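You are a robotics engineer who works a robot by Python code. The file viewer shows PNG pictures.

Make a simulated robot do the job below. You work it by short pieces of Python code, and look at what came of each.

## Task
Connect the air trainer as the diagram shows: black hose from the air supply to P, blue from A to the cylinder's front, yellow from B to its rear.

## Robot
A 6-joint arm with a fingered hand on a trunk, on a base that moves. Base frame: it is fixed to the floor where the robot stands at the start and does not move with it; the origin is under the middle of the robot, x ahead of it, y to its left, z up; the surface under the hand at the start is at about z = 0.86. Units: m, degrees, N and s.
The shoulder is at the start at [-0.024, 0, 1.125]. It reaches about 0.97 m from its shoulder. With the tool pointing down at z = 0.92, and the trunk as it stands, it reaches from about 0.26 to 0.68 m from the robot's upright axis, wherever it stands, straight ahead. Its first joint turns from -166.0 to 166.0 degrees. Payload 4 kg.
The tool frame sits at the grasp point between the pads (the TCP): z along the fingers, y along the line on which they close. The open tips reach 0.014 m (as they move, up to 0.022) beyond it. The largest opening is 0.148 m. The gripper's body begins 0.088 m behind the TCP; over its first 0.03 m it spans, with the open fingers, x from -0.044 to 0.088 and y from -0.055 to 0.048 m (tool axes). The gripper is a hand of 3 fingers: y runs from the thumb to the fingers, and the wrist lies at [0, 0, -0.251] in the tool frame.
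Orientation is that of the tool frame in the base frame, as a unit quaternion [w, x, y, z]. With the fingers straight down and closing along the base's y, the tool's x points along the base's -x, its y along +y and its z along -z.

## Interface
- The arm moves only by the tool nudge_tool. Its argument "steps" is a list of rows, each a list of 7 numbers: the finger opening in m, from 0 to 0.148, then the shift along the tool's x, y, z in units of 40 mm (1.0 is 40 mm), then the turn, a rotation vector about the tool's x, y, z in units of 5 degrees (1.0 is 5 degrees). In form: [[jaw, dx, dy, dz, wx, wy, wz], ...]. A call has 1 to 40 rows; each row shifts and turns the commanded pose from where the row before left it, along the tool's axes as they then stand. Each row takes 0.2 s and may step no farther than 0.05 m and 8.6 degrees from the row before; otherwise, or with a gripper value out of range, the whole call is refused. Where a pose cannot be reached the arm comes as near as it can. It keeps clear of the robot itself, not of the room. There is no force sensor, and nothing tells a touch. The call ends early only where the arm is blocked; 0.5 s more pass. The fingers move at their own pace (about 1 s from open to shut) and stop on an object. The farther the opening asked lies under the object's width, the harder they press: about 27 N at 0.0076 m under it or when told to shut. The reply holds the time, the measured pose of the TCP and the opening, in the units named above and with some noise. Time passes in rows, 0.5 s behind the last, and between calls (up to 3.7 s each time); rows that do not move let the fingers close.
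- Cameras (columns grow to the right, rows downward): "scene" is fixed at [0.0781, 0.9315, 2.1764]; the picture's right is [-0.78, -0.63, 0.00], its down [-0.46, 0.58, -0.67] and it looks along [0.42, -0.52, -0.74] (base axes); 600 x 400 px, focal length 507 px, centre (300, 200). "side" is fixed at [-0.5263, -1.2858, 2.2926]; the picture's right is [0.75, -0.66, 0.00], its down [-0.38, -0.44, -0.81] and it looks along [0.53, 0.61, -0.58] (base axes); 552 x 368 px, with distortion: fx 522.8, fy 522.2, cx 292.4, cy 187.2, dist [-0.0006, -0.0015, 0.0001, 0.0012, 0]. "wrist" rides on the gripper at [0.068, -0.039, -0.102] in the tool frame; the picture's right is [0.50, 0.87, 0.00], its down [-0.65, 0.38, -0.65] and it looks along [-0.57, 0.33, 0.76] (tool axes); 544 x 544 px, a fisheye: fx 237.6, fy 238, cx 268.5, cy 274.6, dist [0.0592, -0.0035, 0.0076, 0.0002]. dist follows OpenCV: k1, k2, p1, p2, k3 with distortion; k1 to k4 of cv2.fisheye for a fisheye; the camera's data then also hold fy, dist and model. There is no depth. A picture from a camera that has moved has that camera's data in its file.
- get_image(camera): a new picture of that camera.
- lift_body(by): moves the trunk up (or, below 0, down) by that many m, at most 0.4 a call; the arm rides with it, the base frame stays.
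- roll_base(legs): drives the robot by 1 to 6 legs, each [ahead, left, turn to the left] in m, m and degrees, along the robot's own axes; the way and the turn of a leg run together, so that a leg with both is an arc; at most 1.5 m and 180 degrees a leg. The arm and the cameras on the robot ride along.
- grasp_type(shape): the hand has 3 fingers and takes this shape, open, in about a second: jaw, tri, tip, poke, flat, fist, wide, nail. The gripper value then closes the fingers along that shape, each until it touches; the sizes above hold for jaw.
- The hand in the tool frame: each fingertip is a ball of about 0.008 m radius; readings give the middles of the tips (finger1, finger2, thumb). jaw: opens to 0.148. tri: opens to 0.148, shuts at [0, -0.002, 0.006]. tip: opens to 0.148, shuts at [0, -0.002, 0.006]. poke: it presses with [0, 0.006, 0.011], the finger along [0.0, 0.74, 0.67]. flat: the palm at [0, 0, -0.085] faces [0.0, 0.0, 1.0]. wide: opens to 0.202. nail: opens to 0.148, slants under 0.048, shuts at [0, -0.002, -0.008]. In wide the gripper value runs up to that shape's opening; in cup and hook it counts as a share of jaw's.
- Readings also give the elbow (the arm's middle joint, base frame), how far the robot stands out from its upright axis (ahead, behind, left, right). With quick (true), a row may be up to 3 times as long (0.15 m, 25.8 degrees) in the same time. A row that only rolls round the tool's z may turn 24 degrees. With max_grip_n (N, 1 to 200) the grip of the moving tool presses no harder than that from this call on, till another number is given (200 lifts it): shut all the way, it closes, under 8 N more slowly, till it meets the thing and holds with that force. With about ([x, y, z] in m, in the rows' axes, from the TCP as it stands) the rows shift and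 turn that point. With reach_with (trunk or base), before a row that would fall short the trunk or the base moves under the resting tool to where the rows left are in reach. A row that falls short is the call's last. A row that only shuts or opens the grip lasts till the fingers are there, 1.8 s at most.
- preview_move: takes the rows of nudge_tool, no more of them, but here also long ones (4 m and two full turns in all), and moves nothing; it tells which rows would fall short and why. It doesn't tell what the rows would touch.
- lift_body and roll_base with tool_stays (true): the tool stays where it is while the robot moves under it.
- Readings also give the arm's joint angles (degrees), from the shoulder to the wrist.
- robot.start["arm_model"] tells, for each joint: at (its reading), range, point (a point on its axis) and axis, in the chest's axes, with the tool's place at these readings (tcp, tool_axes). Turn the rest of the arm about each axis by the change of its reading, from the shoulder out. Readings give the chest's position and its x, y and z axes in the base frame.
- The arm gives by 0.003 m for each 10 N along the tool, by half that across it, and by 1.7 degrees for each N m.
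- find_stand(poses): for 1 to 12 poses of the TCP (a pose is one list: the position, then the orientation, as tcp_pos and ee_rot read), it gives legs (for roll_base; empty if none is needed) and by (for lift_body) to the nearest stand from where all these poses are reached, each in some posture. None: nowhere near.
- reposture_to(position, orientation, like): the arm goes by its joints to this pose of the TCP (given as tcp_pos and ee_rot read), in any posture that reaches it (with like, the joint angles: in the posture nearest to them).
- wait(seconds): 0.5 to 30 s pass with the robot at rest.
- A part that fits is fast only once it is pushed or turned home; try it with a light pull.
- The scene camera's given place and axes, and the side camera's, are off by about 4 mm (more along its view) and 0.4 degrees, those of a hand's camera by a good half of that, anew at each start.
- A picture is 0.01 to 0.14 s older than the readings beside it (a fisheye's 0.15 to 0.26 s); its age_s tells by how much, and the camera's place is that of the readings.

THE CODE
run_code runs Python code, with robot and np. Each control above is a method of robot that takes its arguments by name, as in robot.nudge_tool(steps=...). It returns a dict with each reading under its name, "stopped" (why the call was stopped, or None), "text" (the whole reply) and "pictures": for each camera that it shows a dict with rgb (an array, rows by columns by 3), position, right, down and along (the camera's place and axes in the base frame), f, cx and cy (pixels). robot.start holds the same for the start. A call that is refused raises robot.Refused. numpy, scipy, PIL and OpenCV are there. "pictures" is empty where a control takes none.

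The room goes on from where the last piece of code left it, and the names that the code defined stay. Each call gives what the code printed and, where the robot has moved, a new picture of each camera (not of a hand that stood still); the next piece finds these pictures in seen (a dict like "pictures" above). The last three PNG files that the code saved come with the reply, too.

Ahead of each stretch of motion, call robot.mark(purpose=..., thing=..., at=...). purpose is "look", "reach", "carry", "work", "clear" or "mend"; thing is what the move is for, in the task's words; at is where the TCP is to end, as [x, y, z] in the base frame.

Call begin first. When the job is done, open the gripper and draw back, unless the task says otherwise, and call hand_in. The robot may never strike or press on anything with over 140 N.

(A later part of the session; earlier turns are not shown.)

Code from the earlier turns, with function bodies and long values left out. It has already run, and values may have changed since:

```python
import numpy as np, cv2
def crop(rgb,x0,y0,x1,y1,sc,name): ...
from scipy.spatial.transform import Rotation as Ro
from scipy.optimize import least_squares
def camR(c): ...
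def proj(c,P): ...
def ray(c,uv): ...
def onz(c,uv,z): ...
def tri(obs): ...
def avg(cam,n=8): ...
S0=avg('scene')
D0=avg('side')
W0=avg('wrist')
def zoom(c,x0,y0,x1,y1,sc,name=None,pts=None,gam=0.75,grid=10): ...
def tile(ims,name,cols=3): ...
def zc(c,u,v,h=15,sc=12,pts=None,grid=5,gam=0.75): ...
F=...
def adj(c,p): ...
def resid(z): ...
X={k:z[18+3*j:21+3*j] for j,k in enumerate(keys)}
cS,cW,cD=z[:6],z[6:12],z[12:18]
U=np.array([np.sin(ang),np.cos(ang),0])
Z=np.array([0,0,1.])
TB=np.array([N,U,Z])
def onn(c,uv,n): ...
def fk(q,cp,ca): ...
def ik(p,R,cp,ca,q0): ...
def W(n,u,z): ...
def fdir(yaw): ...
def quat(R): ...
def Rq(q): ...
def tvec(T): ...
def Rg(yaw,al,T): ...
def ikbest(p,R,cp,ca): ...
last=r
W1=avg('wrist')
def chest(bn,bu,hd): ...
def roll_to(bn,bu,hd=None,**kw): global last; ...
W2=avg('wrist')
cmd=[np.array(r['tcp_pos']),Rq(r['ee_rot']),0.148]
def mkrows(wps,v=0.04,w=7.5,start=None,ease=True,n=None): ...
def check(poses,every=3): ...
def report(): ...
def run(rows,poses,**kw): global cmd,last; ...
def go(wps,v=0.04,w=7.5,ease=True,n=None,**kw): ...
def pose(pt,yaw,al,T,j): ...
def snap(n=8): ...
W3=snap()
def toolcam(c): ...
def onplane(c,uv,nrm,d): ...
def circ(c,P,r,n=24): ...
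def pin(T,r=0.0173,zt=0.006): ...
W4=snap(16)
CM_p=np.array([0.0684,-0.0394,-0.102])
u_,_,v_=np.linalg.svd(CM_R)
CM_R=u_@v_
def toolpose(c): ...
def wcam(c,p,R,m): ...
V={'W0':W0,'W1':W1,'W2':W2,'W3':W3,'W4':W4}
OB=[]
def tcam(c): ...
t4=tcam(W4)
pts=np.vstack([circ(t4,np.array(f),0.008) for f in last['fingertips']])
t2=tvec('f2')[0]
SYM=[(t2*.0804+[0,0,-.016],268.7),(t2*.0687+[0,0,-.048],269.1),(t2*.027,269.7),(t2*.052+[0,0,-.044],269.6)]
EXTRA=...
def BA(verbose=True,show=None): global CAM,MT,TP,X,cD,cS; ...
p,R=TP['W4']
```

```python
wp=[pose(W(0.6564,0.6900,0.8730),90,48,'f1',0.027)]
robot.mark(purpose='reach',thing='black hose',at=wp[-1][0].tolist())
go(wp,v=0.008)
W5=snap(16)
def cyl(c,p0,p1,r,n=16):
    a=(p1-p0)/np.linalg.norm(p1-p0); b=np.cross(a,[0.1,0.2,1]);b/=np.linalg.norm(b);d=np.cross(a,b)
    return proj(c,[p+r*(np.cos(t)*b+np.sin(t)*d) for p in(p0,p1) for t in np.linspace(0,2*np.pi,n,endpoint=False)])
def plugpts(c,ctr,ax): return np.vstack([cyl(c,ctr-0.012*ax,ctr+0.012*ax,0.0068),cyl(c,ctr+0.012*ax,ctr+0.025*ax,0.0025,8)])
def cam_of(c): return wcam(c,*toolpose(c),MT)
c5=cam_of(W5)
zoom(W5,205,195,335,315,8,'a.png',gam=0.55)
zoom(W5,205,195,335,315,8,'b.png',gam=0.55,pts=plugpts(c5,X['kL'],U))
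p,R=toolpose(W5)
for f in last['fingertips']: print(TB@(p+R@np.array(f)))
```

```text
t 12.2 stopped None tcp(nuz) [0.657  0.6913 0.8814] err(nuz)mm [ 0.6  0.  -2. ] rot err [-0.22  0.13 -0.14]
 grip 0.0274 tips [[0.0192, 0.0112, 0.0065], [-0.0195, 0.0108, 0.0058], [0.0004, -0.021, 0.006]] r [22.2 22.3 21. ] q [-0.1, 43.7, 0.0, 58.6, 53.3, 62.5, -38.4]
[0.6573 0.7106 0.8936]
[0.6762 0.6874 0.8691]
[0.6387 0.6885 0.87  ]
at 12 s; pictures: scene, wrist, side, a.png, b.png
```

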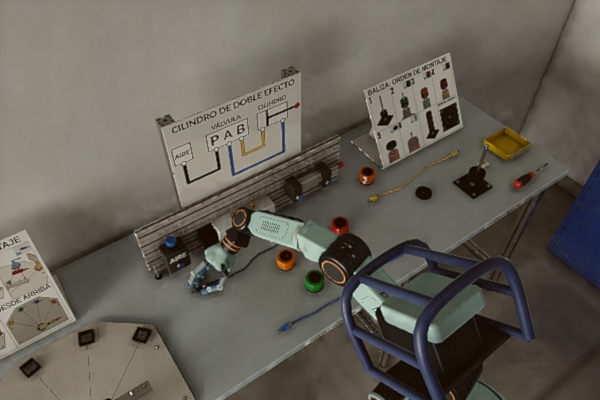

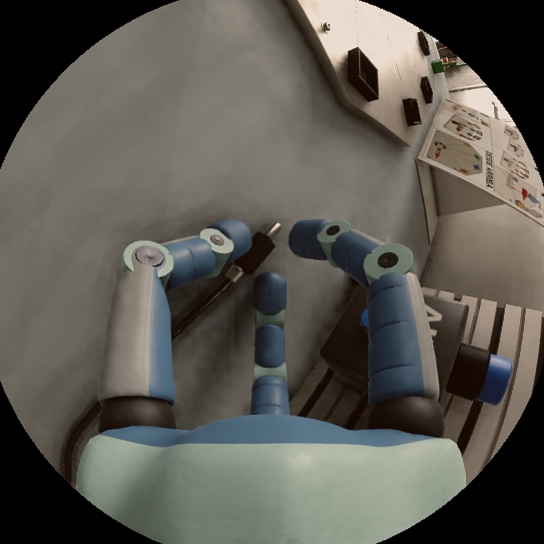

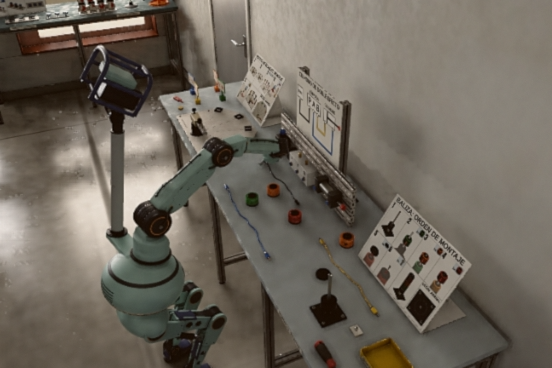

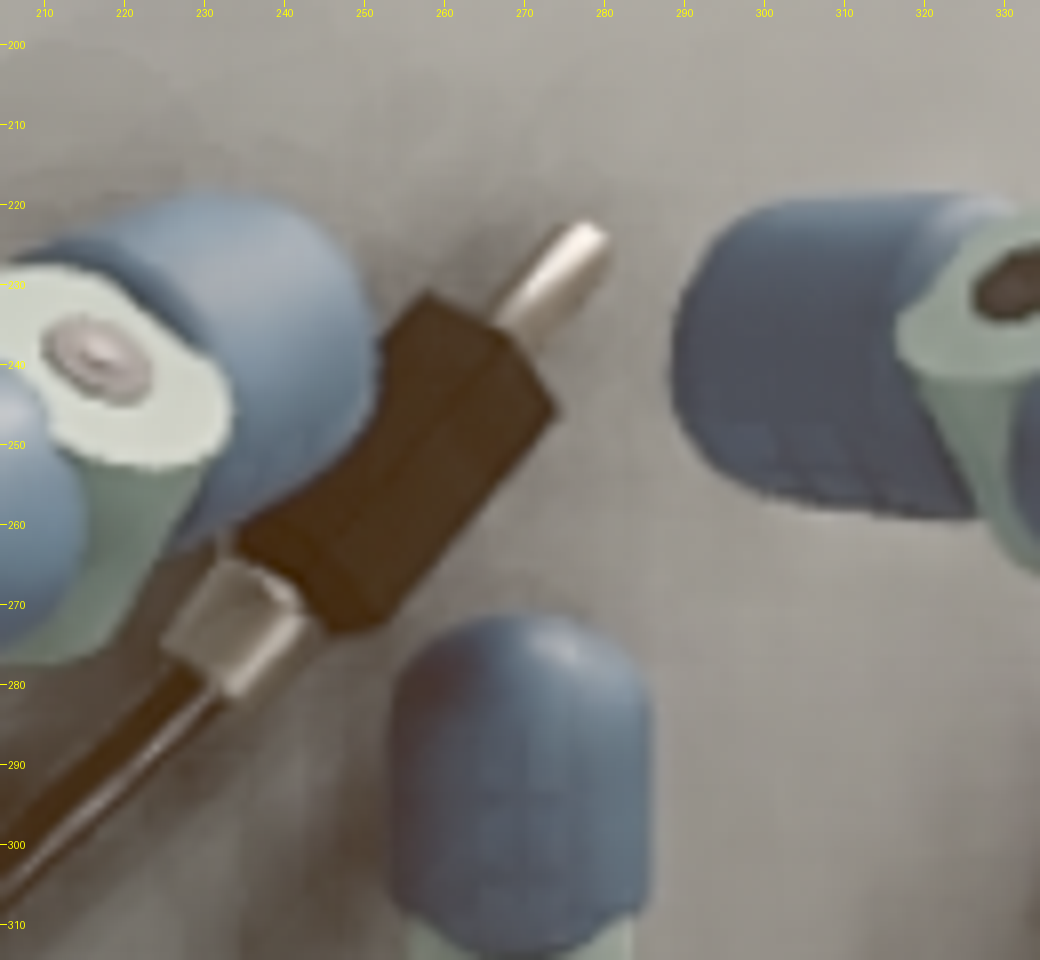

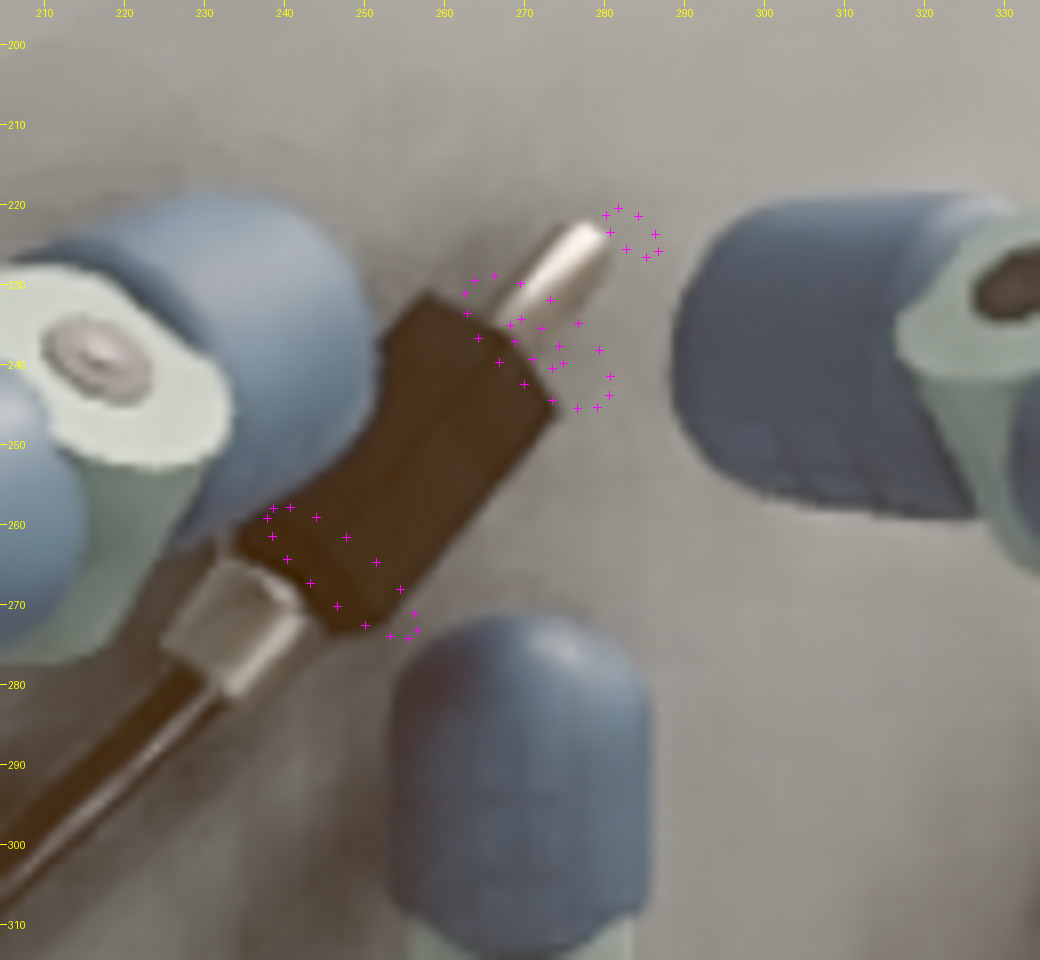

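```python
W5b=snap(8); print(W5['age_s'],W5b['age_s'],W5['position'],W5b['position'])
last=robot.wait(seconds=0.5); report()
W5c=snap(16); print(W5c['age_s'],W5c['position'])
tile([zoom(c,225,205,305,295,6,gam=0.55,pts=plugpts(cam_of(c),X['kL'],U)) for c in(W5,W5b,W5c)],'a.png')
```

```text
0.24 0.24 [0.7461 0.449  0.9796] [0.7461 0.449  0.9796]
t 12.7 stopped None tcp(nuz) [0.6571 0.6912 0.8816] err(nuz)mm [ 0.7 -0.1 -1.8] rot err [-0.2   0.1  -0.05]
 grip 0.0261 tips [[0.0192, 0.0112, 0.0065], [-0.0195, 0.0108, 0.0058], [0.0002, -0.0223, 0.0056]] r [22.2 22.3 22.3] q [-0.1, 43.6, 0.0, 58.6, 53.3, 62.5, -38.3]
0.215 [0.7461 0.4489 0.9797]
at 13 s; pictures: scene, wrist, side, a.png
```

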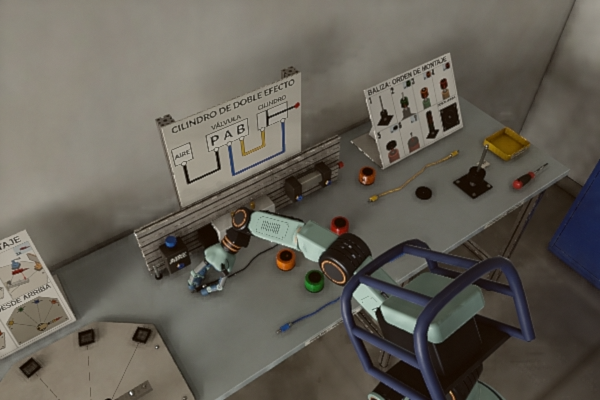

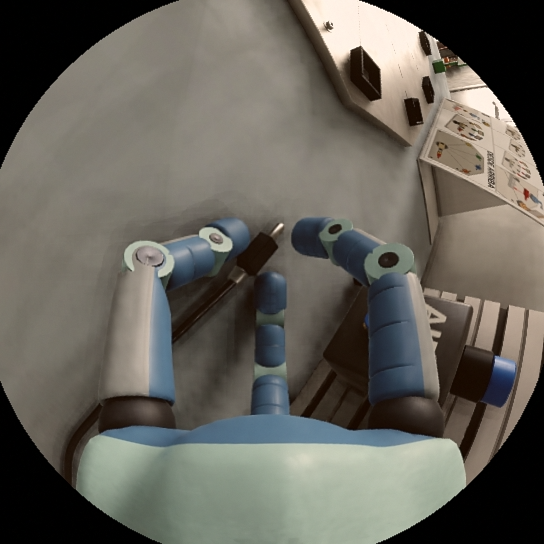

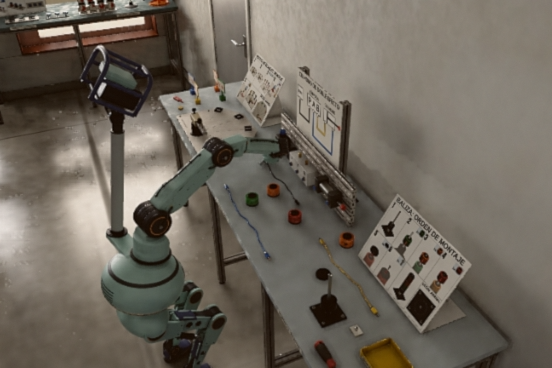

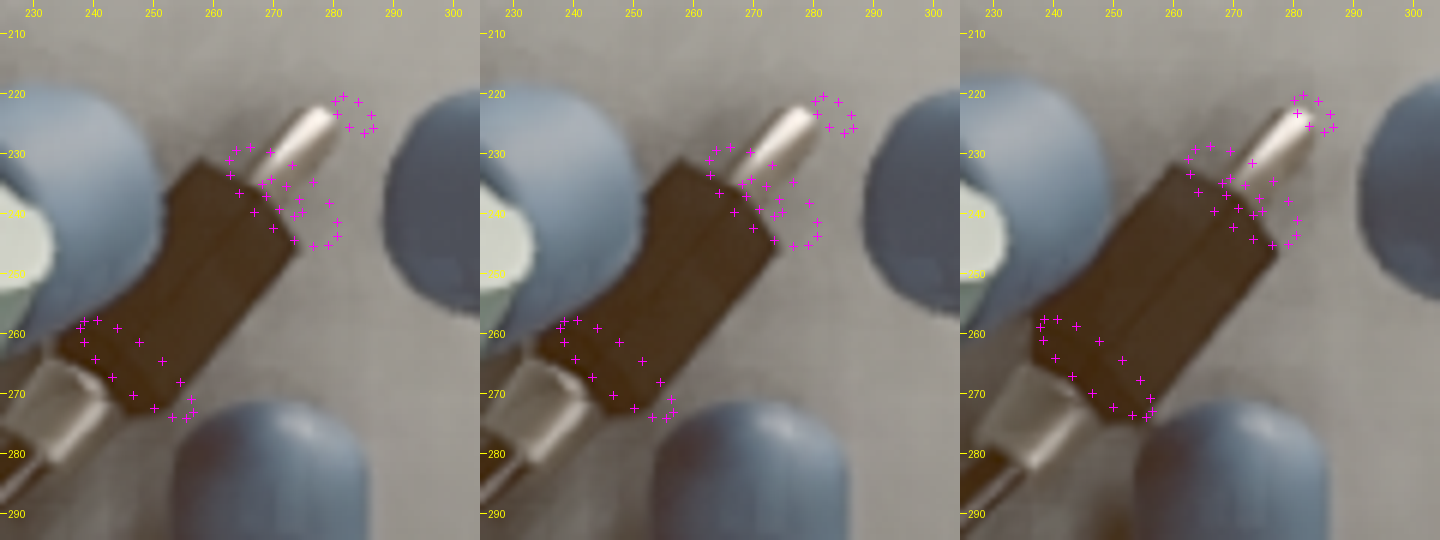

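```python
def hold(rows,poses,k=2):
    return rows+[[rows[-1][0],0,0,0,0,0,0]]*k, poses+[poses[-1]]*k
def go(wps,v=0.04,w=7.5,ease=True,n=None,k=2,**kw):
    rows,poses=mkrows(wps,v,w,ease=ease,n=n); rows,poses=hold(rows,poses,k); return run(rows,poses,**kw)
def steps(lst,k=2,**kw):
    """explicit rows: list of (p,R,jaw)"""
    rows=[];p0,R0=cmd[0],cmd[1]
    for p,R,j in lst:
        rows.append([float(j)]+(R0.T@(p-p0)/0.04).tolist()+(np.degrees(Ro.from_matrix(R0.T@R).as_rotvec())/5).tolist()); p0,R0=p,R
    rows,poses=hold(rows,list(lst),k); return run(rows,poses,**kw)
p,R=cmd[0].copy(),cmd[1]
robot.mark(purpose='reach',thing='black hose',at=(p-0.0025*Z).tolist())
steps([(p-0.0015*Z,R,0.022),(p-0.0025*Z,R,0.018),(p-0.0025*Z,R,0.013),(p-0.0025*Z,R,0.007),(p-0.0025*Z,R,0.0)])
W6=snap(16)
zoom(W6,205,195,335,315,8,'a.png',gam=0.55)
p,R=toolpose(W6)
for f in last['fingertips']: print(TB@(p+R@np.array(f)))
```

```text
t 14.6 stopped None tcp(nuz) [0.6571 0.6918 0.8798] err(nuz)mm [ 0.7  0.4 -1.1] rot err [-0.2   0.1  -0.05]
 grip 0.0185 tips [[0.0012, 0.0007, -0.0016], [-0.0089, 0.009, 0.0024], [0.0006, -0.0102, 0.0024]] r [ 1.4 12.7 10.2] q [-0.1, 43.9, 0.0, 58.5, 53.3, 62.3, -38.4]
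[0.6574 0.6914 0.8811]
[0.6696 0.6913 0.875 ]
[0.6482 0.6904 0.874 ]
at 15 s; pictures: scene, wrist, side, a.png
```

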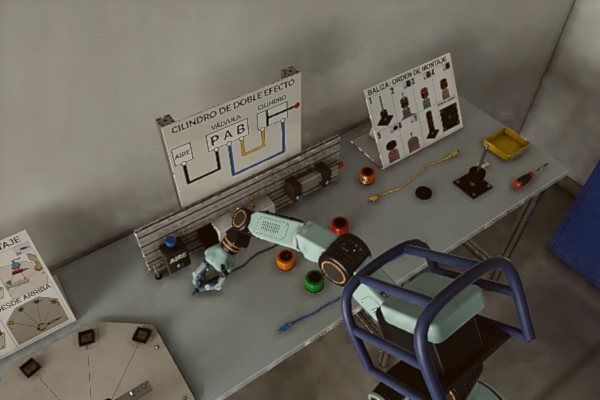

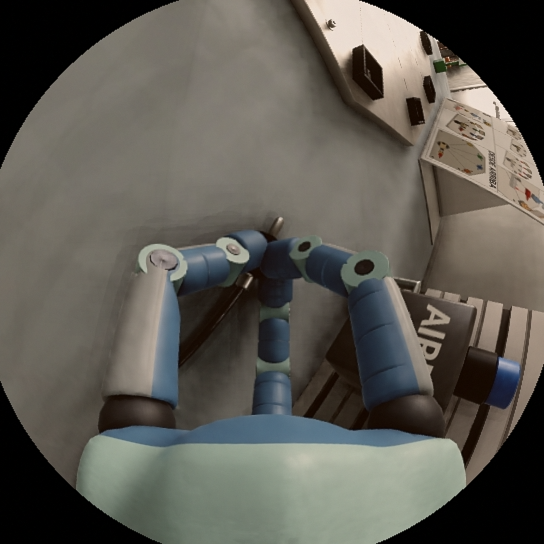

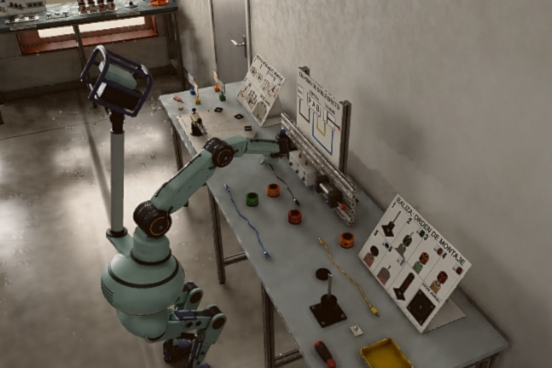

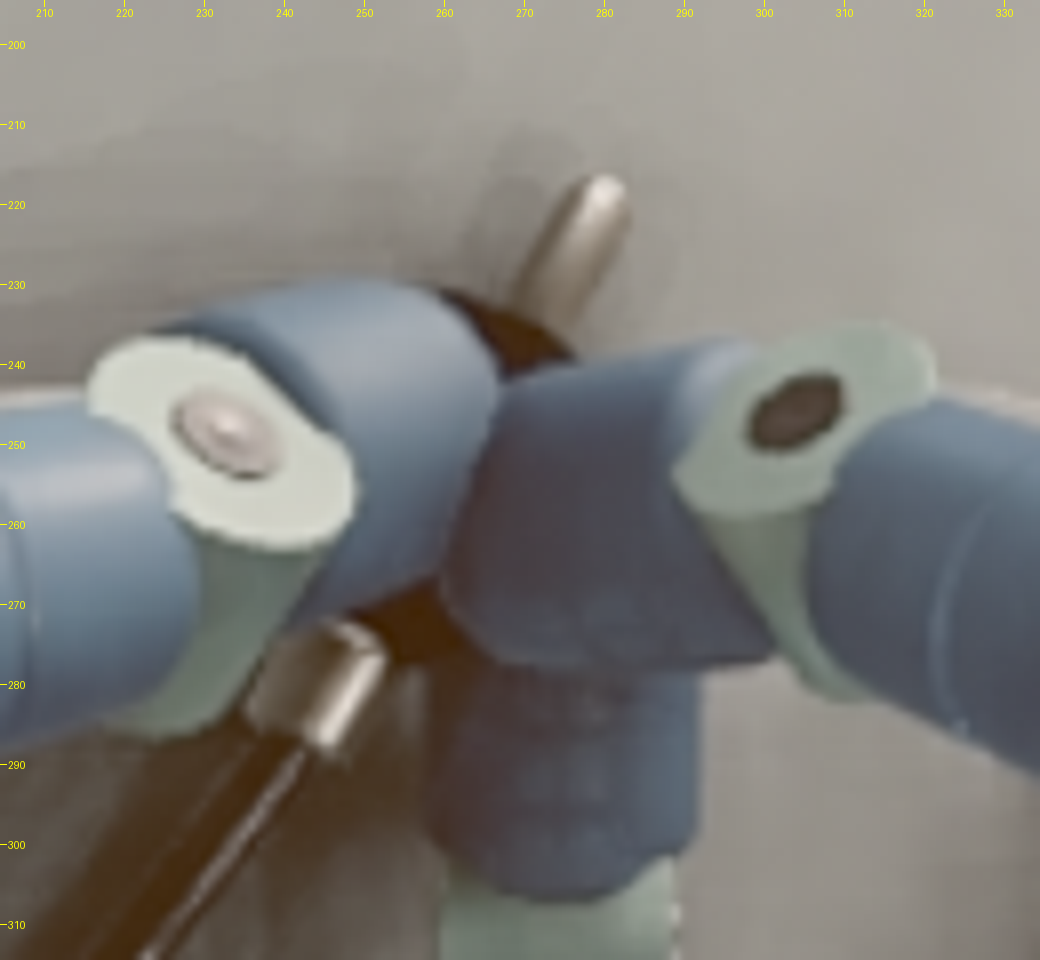

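```python
print(last['text'])
tile([zoom(c,215,205,305,315,7,gam=0.5) for c in(W5c,W6)],'a.png',cols=2)
S1=avg('scene',4); zoom(S1,180,255,235,305,16,'b.png',grid=5,pts=proj(CAM['S0'],[X['kL'],X['kLt']]))
```

```text
t: 14.6
tcp_pos: [0.8257, 0.4781, 0.8798]
ee_rot: [-0.151, 0.566, 0.718, 0.376]
grip_width: 0.0185
shape: jaw
fingertips: [[0.0012, 0.0007, -0.0016], [-0.0089, 0.009, 0.0024], [0.0006, -0.0102, 0.0024]]
joint angles: [-0.1, 43.9, 0.0, 58.5, 53.3, 62.3, -38.4]
elbow: [0.4431, 0.3027, 1.1544]
joints allow a turn about the tool's z of: [210.0, -130.0]
trunk travel left (down, up): [-0.126, 0.191]
robot x, y, heading: [0.1478, 0.3014, -0.2]
stands out: [0.72, 0.317, 0.353, 0.26]
chest position: [0.0834, 0.3023, 0.9816]
chest axes: [[0.9788, -0.0045, -0.205], [0.0046, 1.0, 0.0001], [0.205, -0.001, 0.9788]]
at 15 s; pictures: a.png, b.png
```

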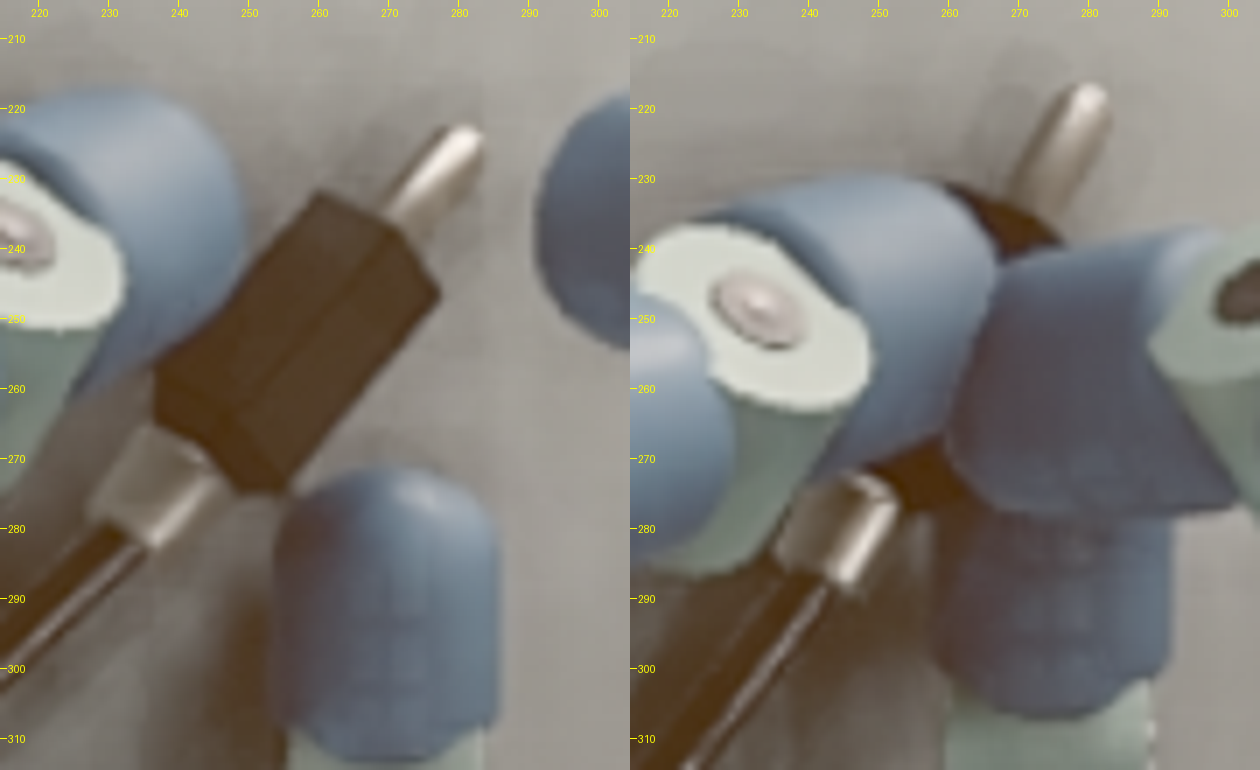

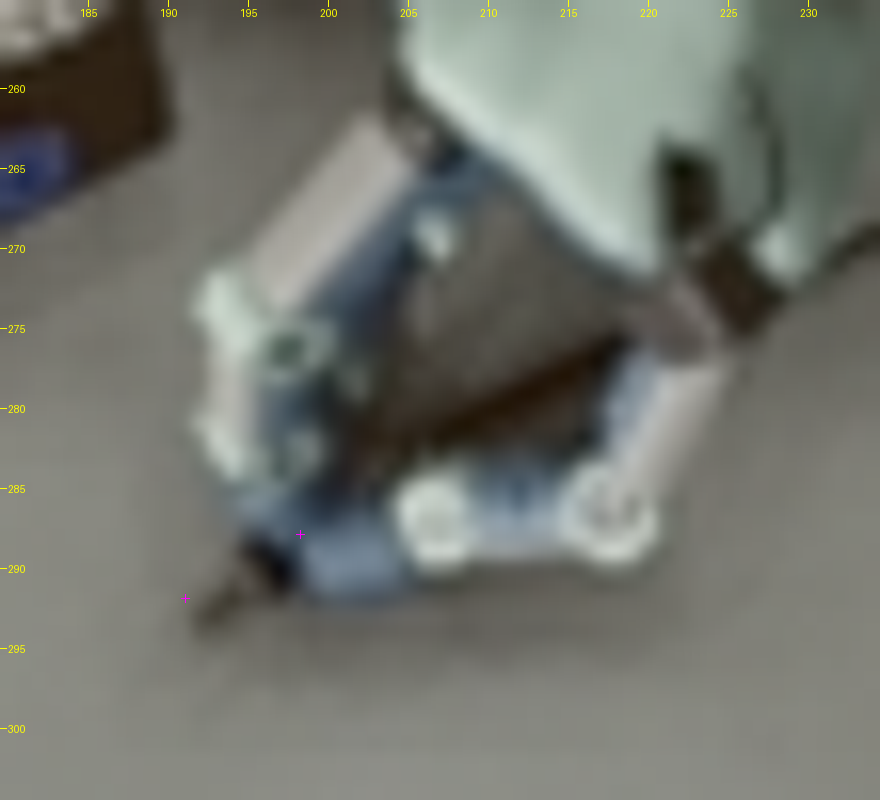

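```python
W5c['st']=W5c['st']; V['W5']=W5c
OB.append(('W5','kLt',(281,224.7),0.5))
SG={'W1':2,'W2':2,'W3':4,'W4':4}
import inspect
def BA(verbose=True,show=None):
    global X,MT,CAM,cS,cD,TP
    ks=sorted({o[1] for o in OB}); vs=list(V); TP0={v:toolpose(V[v]) for v in vs}
    def unpack(z):
        cams={'S0':adj(S0,z[:6]),'D0':adj(D0,z[6:12])}; m=z[12:18]; tp={}
        for i,v in enumerate(vs):
            e=z[18+6*i:24+6*i]; p,R=TP0[v]; tp[v]=(p+e[:3],Ro.from_rotvec(e[3:]).as_matrix()@R); cams[v]=wcam(V[v],*tp[v],m)
        o=18+6*len(vs); return cams,m,{k:z[o+3*j:o+3*j+3] for j,k in enumerate(ks)},tp
    byv={}
    for o in OB: byv.setdefault(o[0],[]).append(o)
    sg=np.r_[[.004]*3,[.007]*3,[.004]*3,[.007]*3,[.0015]*3,[.004]*3,np.concatenate([np.array([.0006]*3+[.0015]*3)*SG.get(v,1) for v in vs])]
    def res(z):
        cams,m,P,_=unpack(z); r=[]
        for v,os in byv.items():
            r.append(((proj(cams[v],[P[o[1]] for o in os]).reshape(-1,2)-np.array([o[2] for o in os]))/np.array([o[3] for o in os])[:,None]).ravel())
        r.append(z[:len(sg)]/sg)
        zs=np.array([P[k][2] for k in('kL','kR','bL','bR','yL','yR','kLt')]); r.append((zs-zs.mean())/.0004)
        zs=np.array([P[k][2] for k in'PAB']); r.append((zs-zs.mean())/.0002); r.append([(P['Cr'][2]-P['Cf'][2])/.0002]); r.append((P['P']+P['B']-2*P['A'])/.0002)
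        for f in EXTRA: r.append(np.atleast_1d(f(m,P,cams)))
        return np.concatenate(r)
    o=least_squares(res,np.r_[np.zeros(18+6*len(vs)),np.concatenate([X[k] for k in ks])],loss='soft_l1',f_scale=2,x_scale=0.001)
    CAM,MT,P,TP=unpack(o.x); X.update(P); cS,cD=o.x[:6],o.x[6:12]
    C=np.linalg.inv(o.jac.T@o.jac); sd=np.sqrt(np.diag(C))
    if verbose:
        print('mount',MT*1000,'sd',sd[12:18]*1000,'rms',np.std(o.fun))
        for i,v in list(enumerate(vs))[-3:]: print(v,np.round(o.x[18+6*i:24+6*i]*1000,1))
        for j,k in enumerate(ks):
            if show is None or k in show: print(k,TB@X[k],np.round(sd[18+6*len(vs)+3*j:][:3]*1000,1))
        for v,k,uv,sg_ in OB:
            e=proj(CAM[v],X[k])-uv
            if np.abs(e).max()>2*sg_: print(' big',v,k,e)
BA(show=['S','P','A','B','Cr','Cf','kL','kLt'])
zp=X['kL'][2]
for nm,uv in dict(tip=(281,224.7),fL=(260.3,231.7),fR=(277.5,246.7),rL=(236.5,263),rR=(255,274.3),ferR=(232,280)).items(): print(nm,TB@onz(CAM['W5'],uv,zp))
c6=cam_of(W6)
Pt,res=tri([(c6,np.array((280.3,218.5))),(CAM['S0'],np.array((192,293.3)))]); print('tip',TB@Pt,res)
for zz in(0.867,0.87,0.873,0.876,0.88):
    q=onz(c6,(240,286),zz); t_=onz(c6,(280.3,218.5),0.8665); print(zz,TB@q,np.linalg.norm(q-t_),TB@t_)
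```

```text
mount [-0.9517 -0.3977 -0.564   2.6986  0.6009 -3.1238] sd [1.0119 0.7275 1.4198 1.9565 2.2532 2.1317] rms 0.4523573610100704
W3 [-0.8 -0.3  0.1 -6.1  1.9  6.8]
W4 [ 0.4 -1.1  0.3  0.6  0.1 -0.9]
W5 [ 0.2 -0.   0.1  0.  -0.  -0. ]
A [0.7228 0.4699 0.9202] [1.7 1.  1.9]
B [0.7227 0.3995 0.9202] [1.8 1.  1.9]
Cf [0.7219 0.1591 0.95  ] [1.7 1.  1.9]
Cr [0.7224 0.2792 0.95  ] [1.7 1.  1.9]
P [0.723  0.5403 0.9203] [1.8 1.2 1.9]
S [0.7219 0.7099 0.9209] [2.5 1.5 2.2]
kL [0.6555 0.6945 0.8688] [1.7 1.4 1.9]
kLt [0.6556 0.7186 0.8689] [1.6 1.4 1.9]
tip [0.6556 0.7186 0.8688]
fL [0.648  0.7034 0.8688]
fR [0.6642 0.7075 0.8688]
rL [0.6499 0.6797 0.8688]
rR [0.6642 0.6841 0.8688]
ferR [0.6547 0.6713 0.8688]
tip [0.65   0.7187 0.87  ] [-0.04 -0.03 -0.13 -0.2 ]
0.867 [0.6608 0.6732 0.867 ] 0.048855588536224646 [0.652  0.7212 0.8665]
0.87 [0.6588 0.6723 0.87  ] 0.04951618077716577 [0.652  0.7212 0.8665]
0.873 [0.6569 0.6714 0.873 ] 0.050437774185727216 [0.652  0.7212 0.8665]
0.876 [0.6549 0.6706 0.876 ] 0.05160638768002686 [0.652  0.7212 0.8665]
0.88 [0.6523 0.6694 0.88  ] 0.05352034022326275 [0.652  0.7212 0.8665]
at 15 s; pictures: none, as the robot has not moved
```

```python
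p,R=cmd[0].copy(),cmd[1]
robot.mark(purpose='mend',thing='black hose',at=p.tolist())
steps([(p,R,0.030)],k=3)
W7=snap(16)
def tipsW(c=None):
    p,R=toolpose(c) if c is not None else (np.array(last['tcp_pos']),Rq(last['ee_rot']))
    return np.array([TB@(p+R@np.array(f)) for f in last['fingertips']])
print(tipsW(W7))
zoom(W7,205,195,335,315,8,'a.png',gam=0.5)
```

```text
t 16.4 stopped None tcp(nuz) [0.6584 0.6915 0.8818] err(nuz)mm [2.  0.2 0.9] rot err [-0.23  0.06 -0.25]
 grip 0.0299 tips [[0.0184, 0.0115, 0.0054], [-0.02, 0.0108, 0.0061], [0.0, -0.0221, 0.0057]] r [21.7 22.7 22.1] q [0.0, 43.9, 0.0, 58.4, 53.4, 62.4, -38.4]
[[0.6589 0.7095 0.894 ]
 [0.6774 0.6875 0.8685]
 [0.6389 0.6878 0.8695]]
at 16 s; pictures: scene, wrist, side, a.png
```

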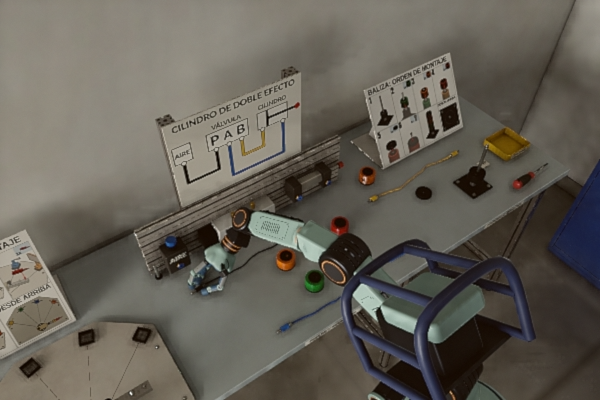

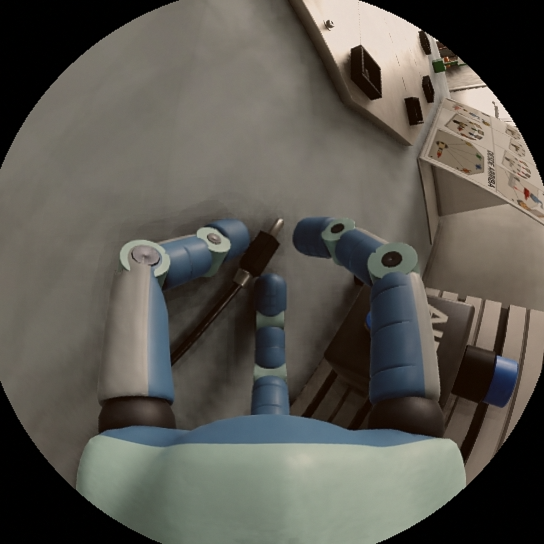

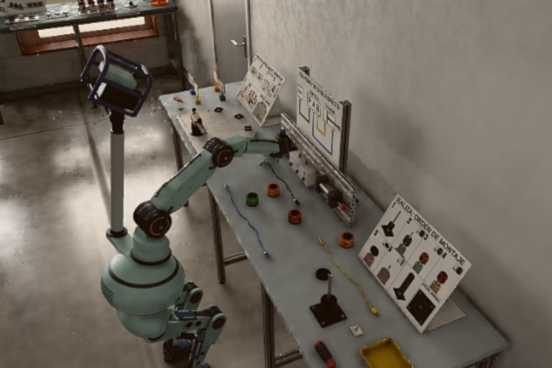

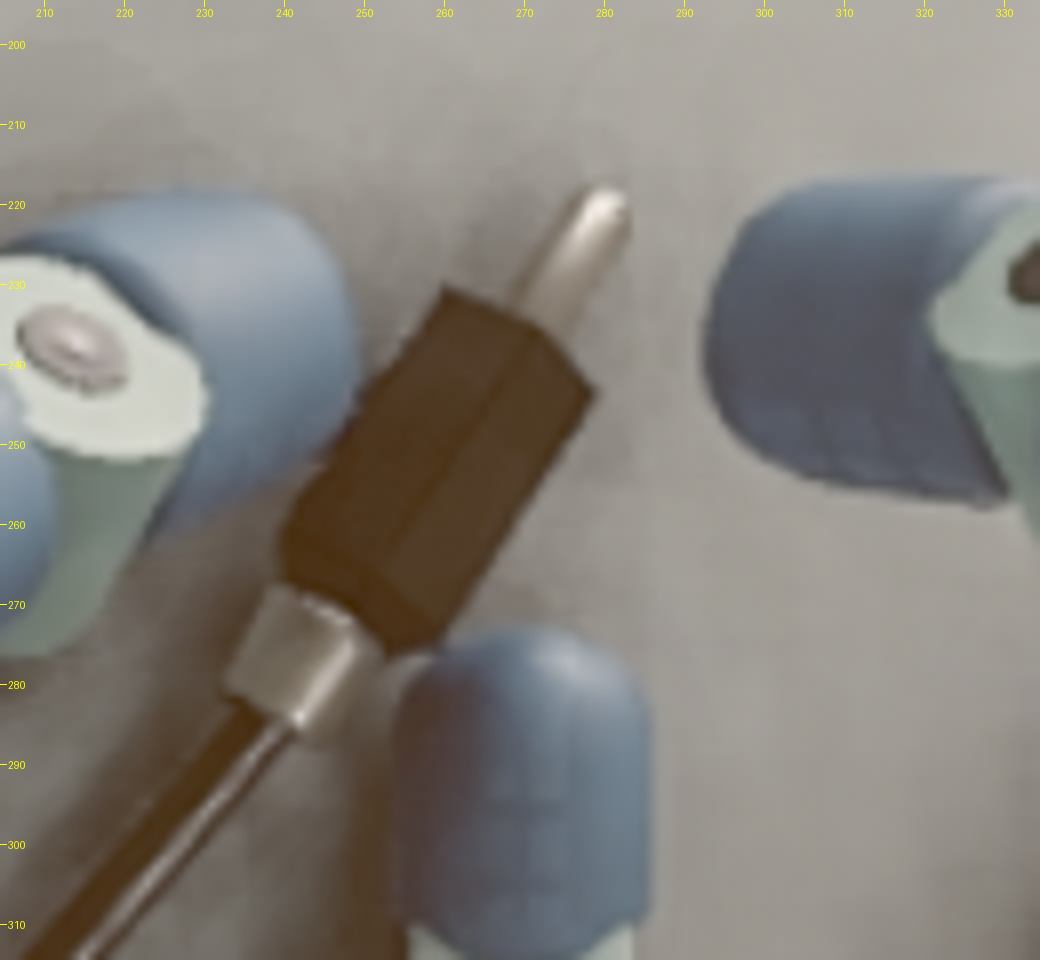

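```python
EXTRA.append(lambda m,P,cams:(P['kL'][2]-0.867)/0.0008)
BA(show=['S','P','A','B','Cr','Cf','kL','kLt'])
c7=cam_of(W7)
for nm,uv in dict(tip=(280,220.5),fL=(260.2,230.3),fR=(279,243.5),rL=(239.5,262),rR=(259.5,275),ferR=(238.5,283)).items(): print(nm,TB@onz(c7,uv,.867))
print(tipsW(W7))
```

```text
mount [-1.1952 -0.2437  0.2524  2.6796  0.6877 -2.9608] sd [0.9862 0.7106 1.0504 1.9571 2.249  2.1172] rms 0.45517423534446966
W3 [-0.6 -0.2 -0.2 -6.   1.9  6.7]
W4 [ 0.6 -0.9  0.   0.7  0.2 -1.1]
W5 [ 0.1 -0.   0.1  0.  -0.  -0. ]
A [0.7234 0.4705 0.919 ] [1.5 0.9 1.3]
B [0.7232 0.4    0.919 ] [1.7 1.  1.3]
Cf [0.7225 0.1594 0.9488] [1.6 1.  1.3]
Cr [0.7229 0.2796 0.9487] [1.6 0.9 1.3]
P [0.7236 0.5409 0.919 ] [1.6 1.1 1.3]
S [0.7226 0.7107 0.9197] [2.2 1.3 1.7]
kL [0.6562 0.6955 0.8673] [1.3 1.1 0.8]
kLt [0.6563 0.7196 0.8674] [1.2 1.  0.9]
tip [0.6546 0.7211 0.867 ]
fL [0.6489 0.7052 0.867 ]
fR [0.6651 0.7111 0.867 ]
rL [0.6524 0.6826 0.867 ]
rR [0.6687 0.6872 0.867 ]
ferR [0.6608 0.674  0.867 ]
[[0.6589 0.7095 0.894 ]
 [0.6774 0.6875 0.8685]
 [0.6389 0.6878 0.8695]]
at 16 s; pictures: none, as the robot has not moved
```

```python
a1=pose(W(0.6578,0.6905,0.8735),93,48,'f1',0.030)
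a2=pose(W(0.6578,0.6912,0.8735),96,48,'f1',0.026)
a3=pose(W(0.6578,0.6912,0.8712),96,48,'f1',0.022)
a4=pose(W(0.6578,0.6912,0.8700),96,48,'f1',0.018)
a5=pose(W(0.6578,0.6912,0.8700),96,48,'f1',0.013)
robot.mark(purpose='mend',thing='black hose',at=a5[0].tolist())
steps([a1,a2,a3,a4,a5],k=3)
W8=snap(16); print(tipsW(W8))
zoom(W8,205,195,335,315,8,'a.png',gam=0.5)
```

```text
t 18.6 stopped None tcp(nuz) [0.6571 0.6926 0.8791] err(nuz)mm [-0.6  0.1 -1.3] rot err [-0.26  0.21 -0.18]
 grip 0.0154 tips [[0.0056, 0.0029, 0.0019], [-0.0092, 0.0078, 0.0032], [0.0006, -0.0149, 0.0049]] r [ 6.3 12.1 14.9] q [0.3, 48.1, 0.0, 50.2, 51.2, 69.6, -38.8]
[[0.6565 0.6976 0.8823]
 [0.6687 0.6928 0.8737]
 [0.6443 0.6896 0.8705]]
at 19 s; pictures: scene, wrist, side, a.png
```

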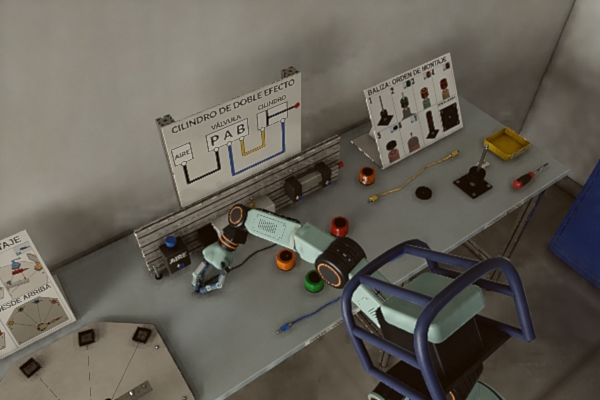

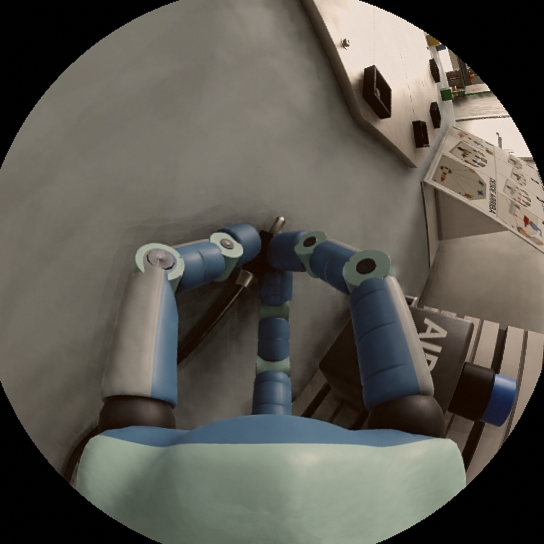

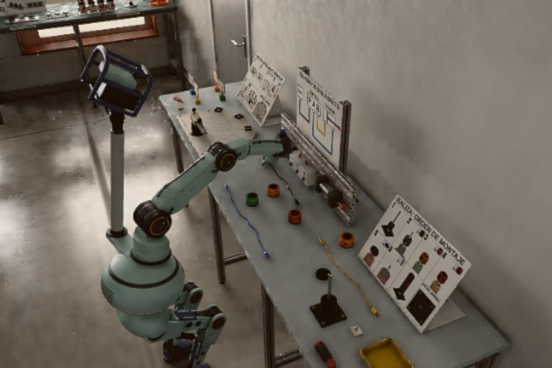

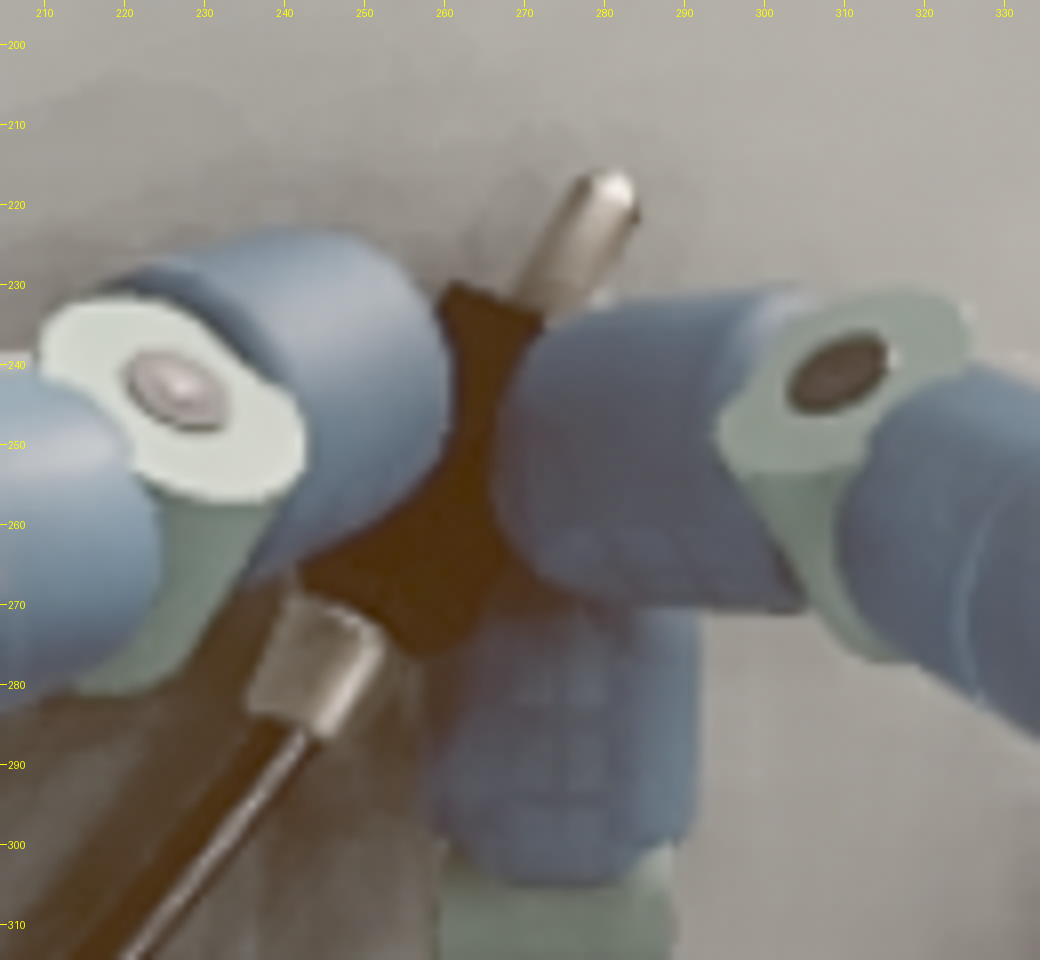

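```python
S2=avg('scene',4)
p,R=cmd[0].copy(),cmd[1]
robot.mark(purpose='carry',thing='black hose',at=(p+0.025*Z).tolist())
go([(p+0.025*Z,R,0.013)],v=0.007,k=3)
W9=snap(16); print(tipsW(W9)); S3=avg('scene',4)
tile([zoom(c,215,205,305,315,7,gam=0.5) for c in(W8,W9)],'a.png',cols=2)
tile([zoom(c,180,260,225,305,14,grid=5) for c in(S2,S3)],'b.png',cols=2)
```

```text
t 20.7 stopped None tcp(nuz) [0.6599 0.6931 0.9023] err(nuz)mm [ 2.2  0.6 -3.1] rot err [-0.26  0.21 -0.18]
 grip 0.0125 tips [[0.009, 0.0046, 0.0049], [-0.0111, 0.0069, 0.0065], [-0.0001, -0.0135, 0.0045]] r [10.1 13.1 13.5] q [0.2, 47.0, 0.0, 48.2, 50.4, 71.5, -36.3]
[[0.6578 0.7029 0.9067]
 [0.6707 0.6945 0.8935]
 [0.6478 0.6902 0.8944]]
at 21 s; pictures: scene, wrist, side, a.png, b.png
```

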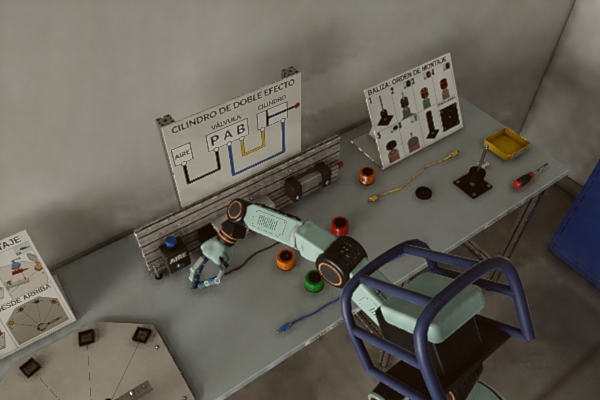

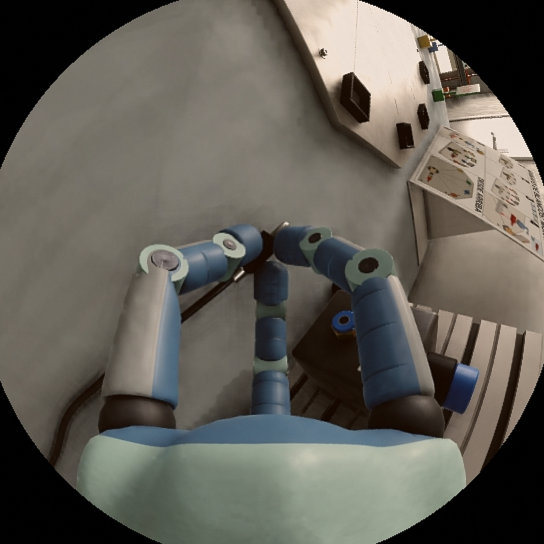

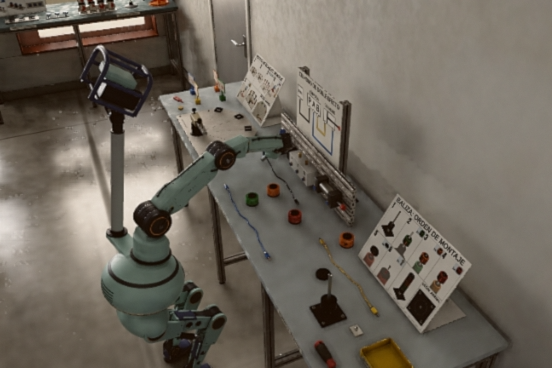

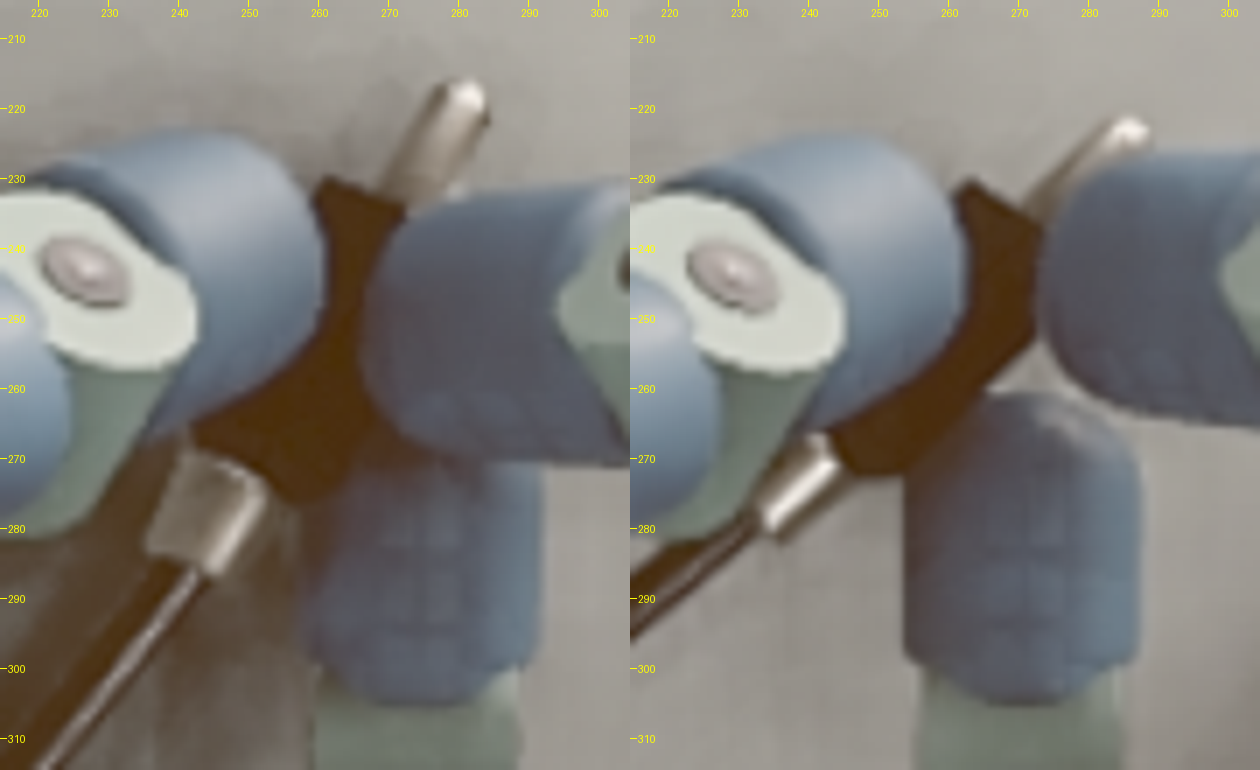

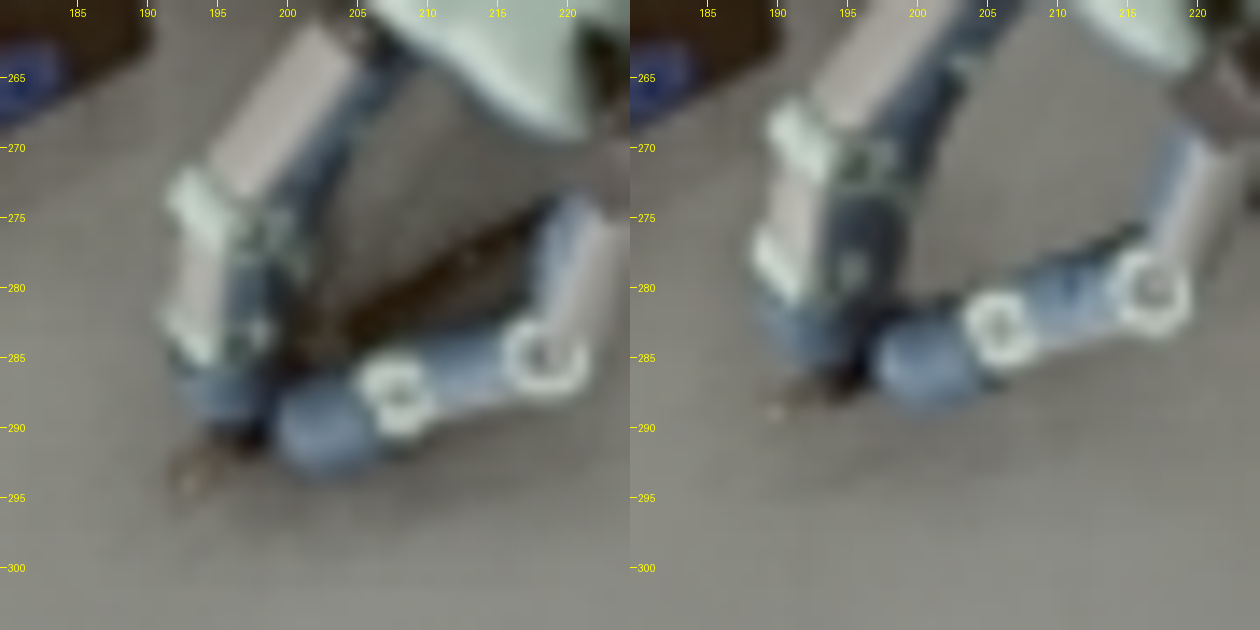

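```python
print(last['text'])
c9=cam_of(W9)
Pt,res=tri([(c9,np.array((285.8,224))),(CAM['S0'],np.array((189.8,288.8)))]); print('tip',TB@Pt,res)
c8=cam_of(W8)
Pt8,res=tri([(c8,np.array((281,219.5))),(CAM['S0'],np.array((192.8,294)))]); print('tip8',TB@Pt8,res)
for zz in(0.882,0.886,0.890,0.894,0.898):
    q=onz(c9,(232.5,278.5),zz); t_=onz(c9,(285.8,224),zz); print(zz,TB@q,TB@t_,np.linalg.norm(q-t_),np.linalg.norm(q-Pt))
zoom(W9,215,205,305,305,11,'a.png',gam=0.4,grid=5)
D1=avg('side',4); zoom(D1,245,130,295,175,20,'b.png',grid=5,pts=proj(CAM['D0'],[Pt]))
print(proj(c9,X['S']))
```

```text
t: 20.7
tcp_pos: [0.8287, 0.4786, 0.9023]
ee_rot: [-0.171, 0.529, 0.746, 0.367]
grip_width: 0.0125
shape: jaw
fingertips: [[0.009, 0.0046, 0.0049], [-0.0111, 0.0069, 0.0065], [-0.0001, -0.0135, 0.0045]]
joint angles: [0.2, 47.0, 0.0, 48.2, 50.4, 71.5, -36.3]
elbow: [0.454, 0.299, 1.1365]
joints allow a turn about the tool's z of: [210.0, -130.0]
trunk travel left (down, up): [-0.126, 0.191]
robot x, y, heading: [0.1478, 0.3014, -0.2]
stands out: [0.724, 0.317, 0.353, 0.26]
chest position: [0.0836, 0.3023, 0.9816]
chest axes: [[0.9787, -0.0045, -0.2052], [0.0046, 1.0, 0.0], [0.2052, -0.001, 0.9787]]
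tip [0.6549 0.7216 0.8923] [-0.14 -0.11 -0.48 -0.7 ]
tip8 [0.6484 0.719  0.869 ] [-0.11 -0.09 -0.4  -0.54]
0.882 [0.6623 0.6767 0.882 ] [0.6606 0.7299 0.882 ] 0.05319810552437064 0.046659978000036
0.886 [0.6601 0.6754 0.886 ] [0.6585 0.7267 0.886 ] 0.05138762366872184 0.04699100505149194
0.89 [0.6579 0.674  0.89  ] [0.6563 0.7235 0.89  ] 0.049577141813073024 0.04779896988780493
0.894 [0.6557 0.6726 0.894 ] [0.6542 0.7204 0.894 ] 0.04776665995742428 0.04906031437650679
0.898 [0.6534 0.6712 0.898 ] [0.652  0.7172 0.898 ] 0.045956178101775484 0.05074123893746109
[343.3635 318.3921]
at 21 s; pictures: a.png, b.png
```

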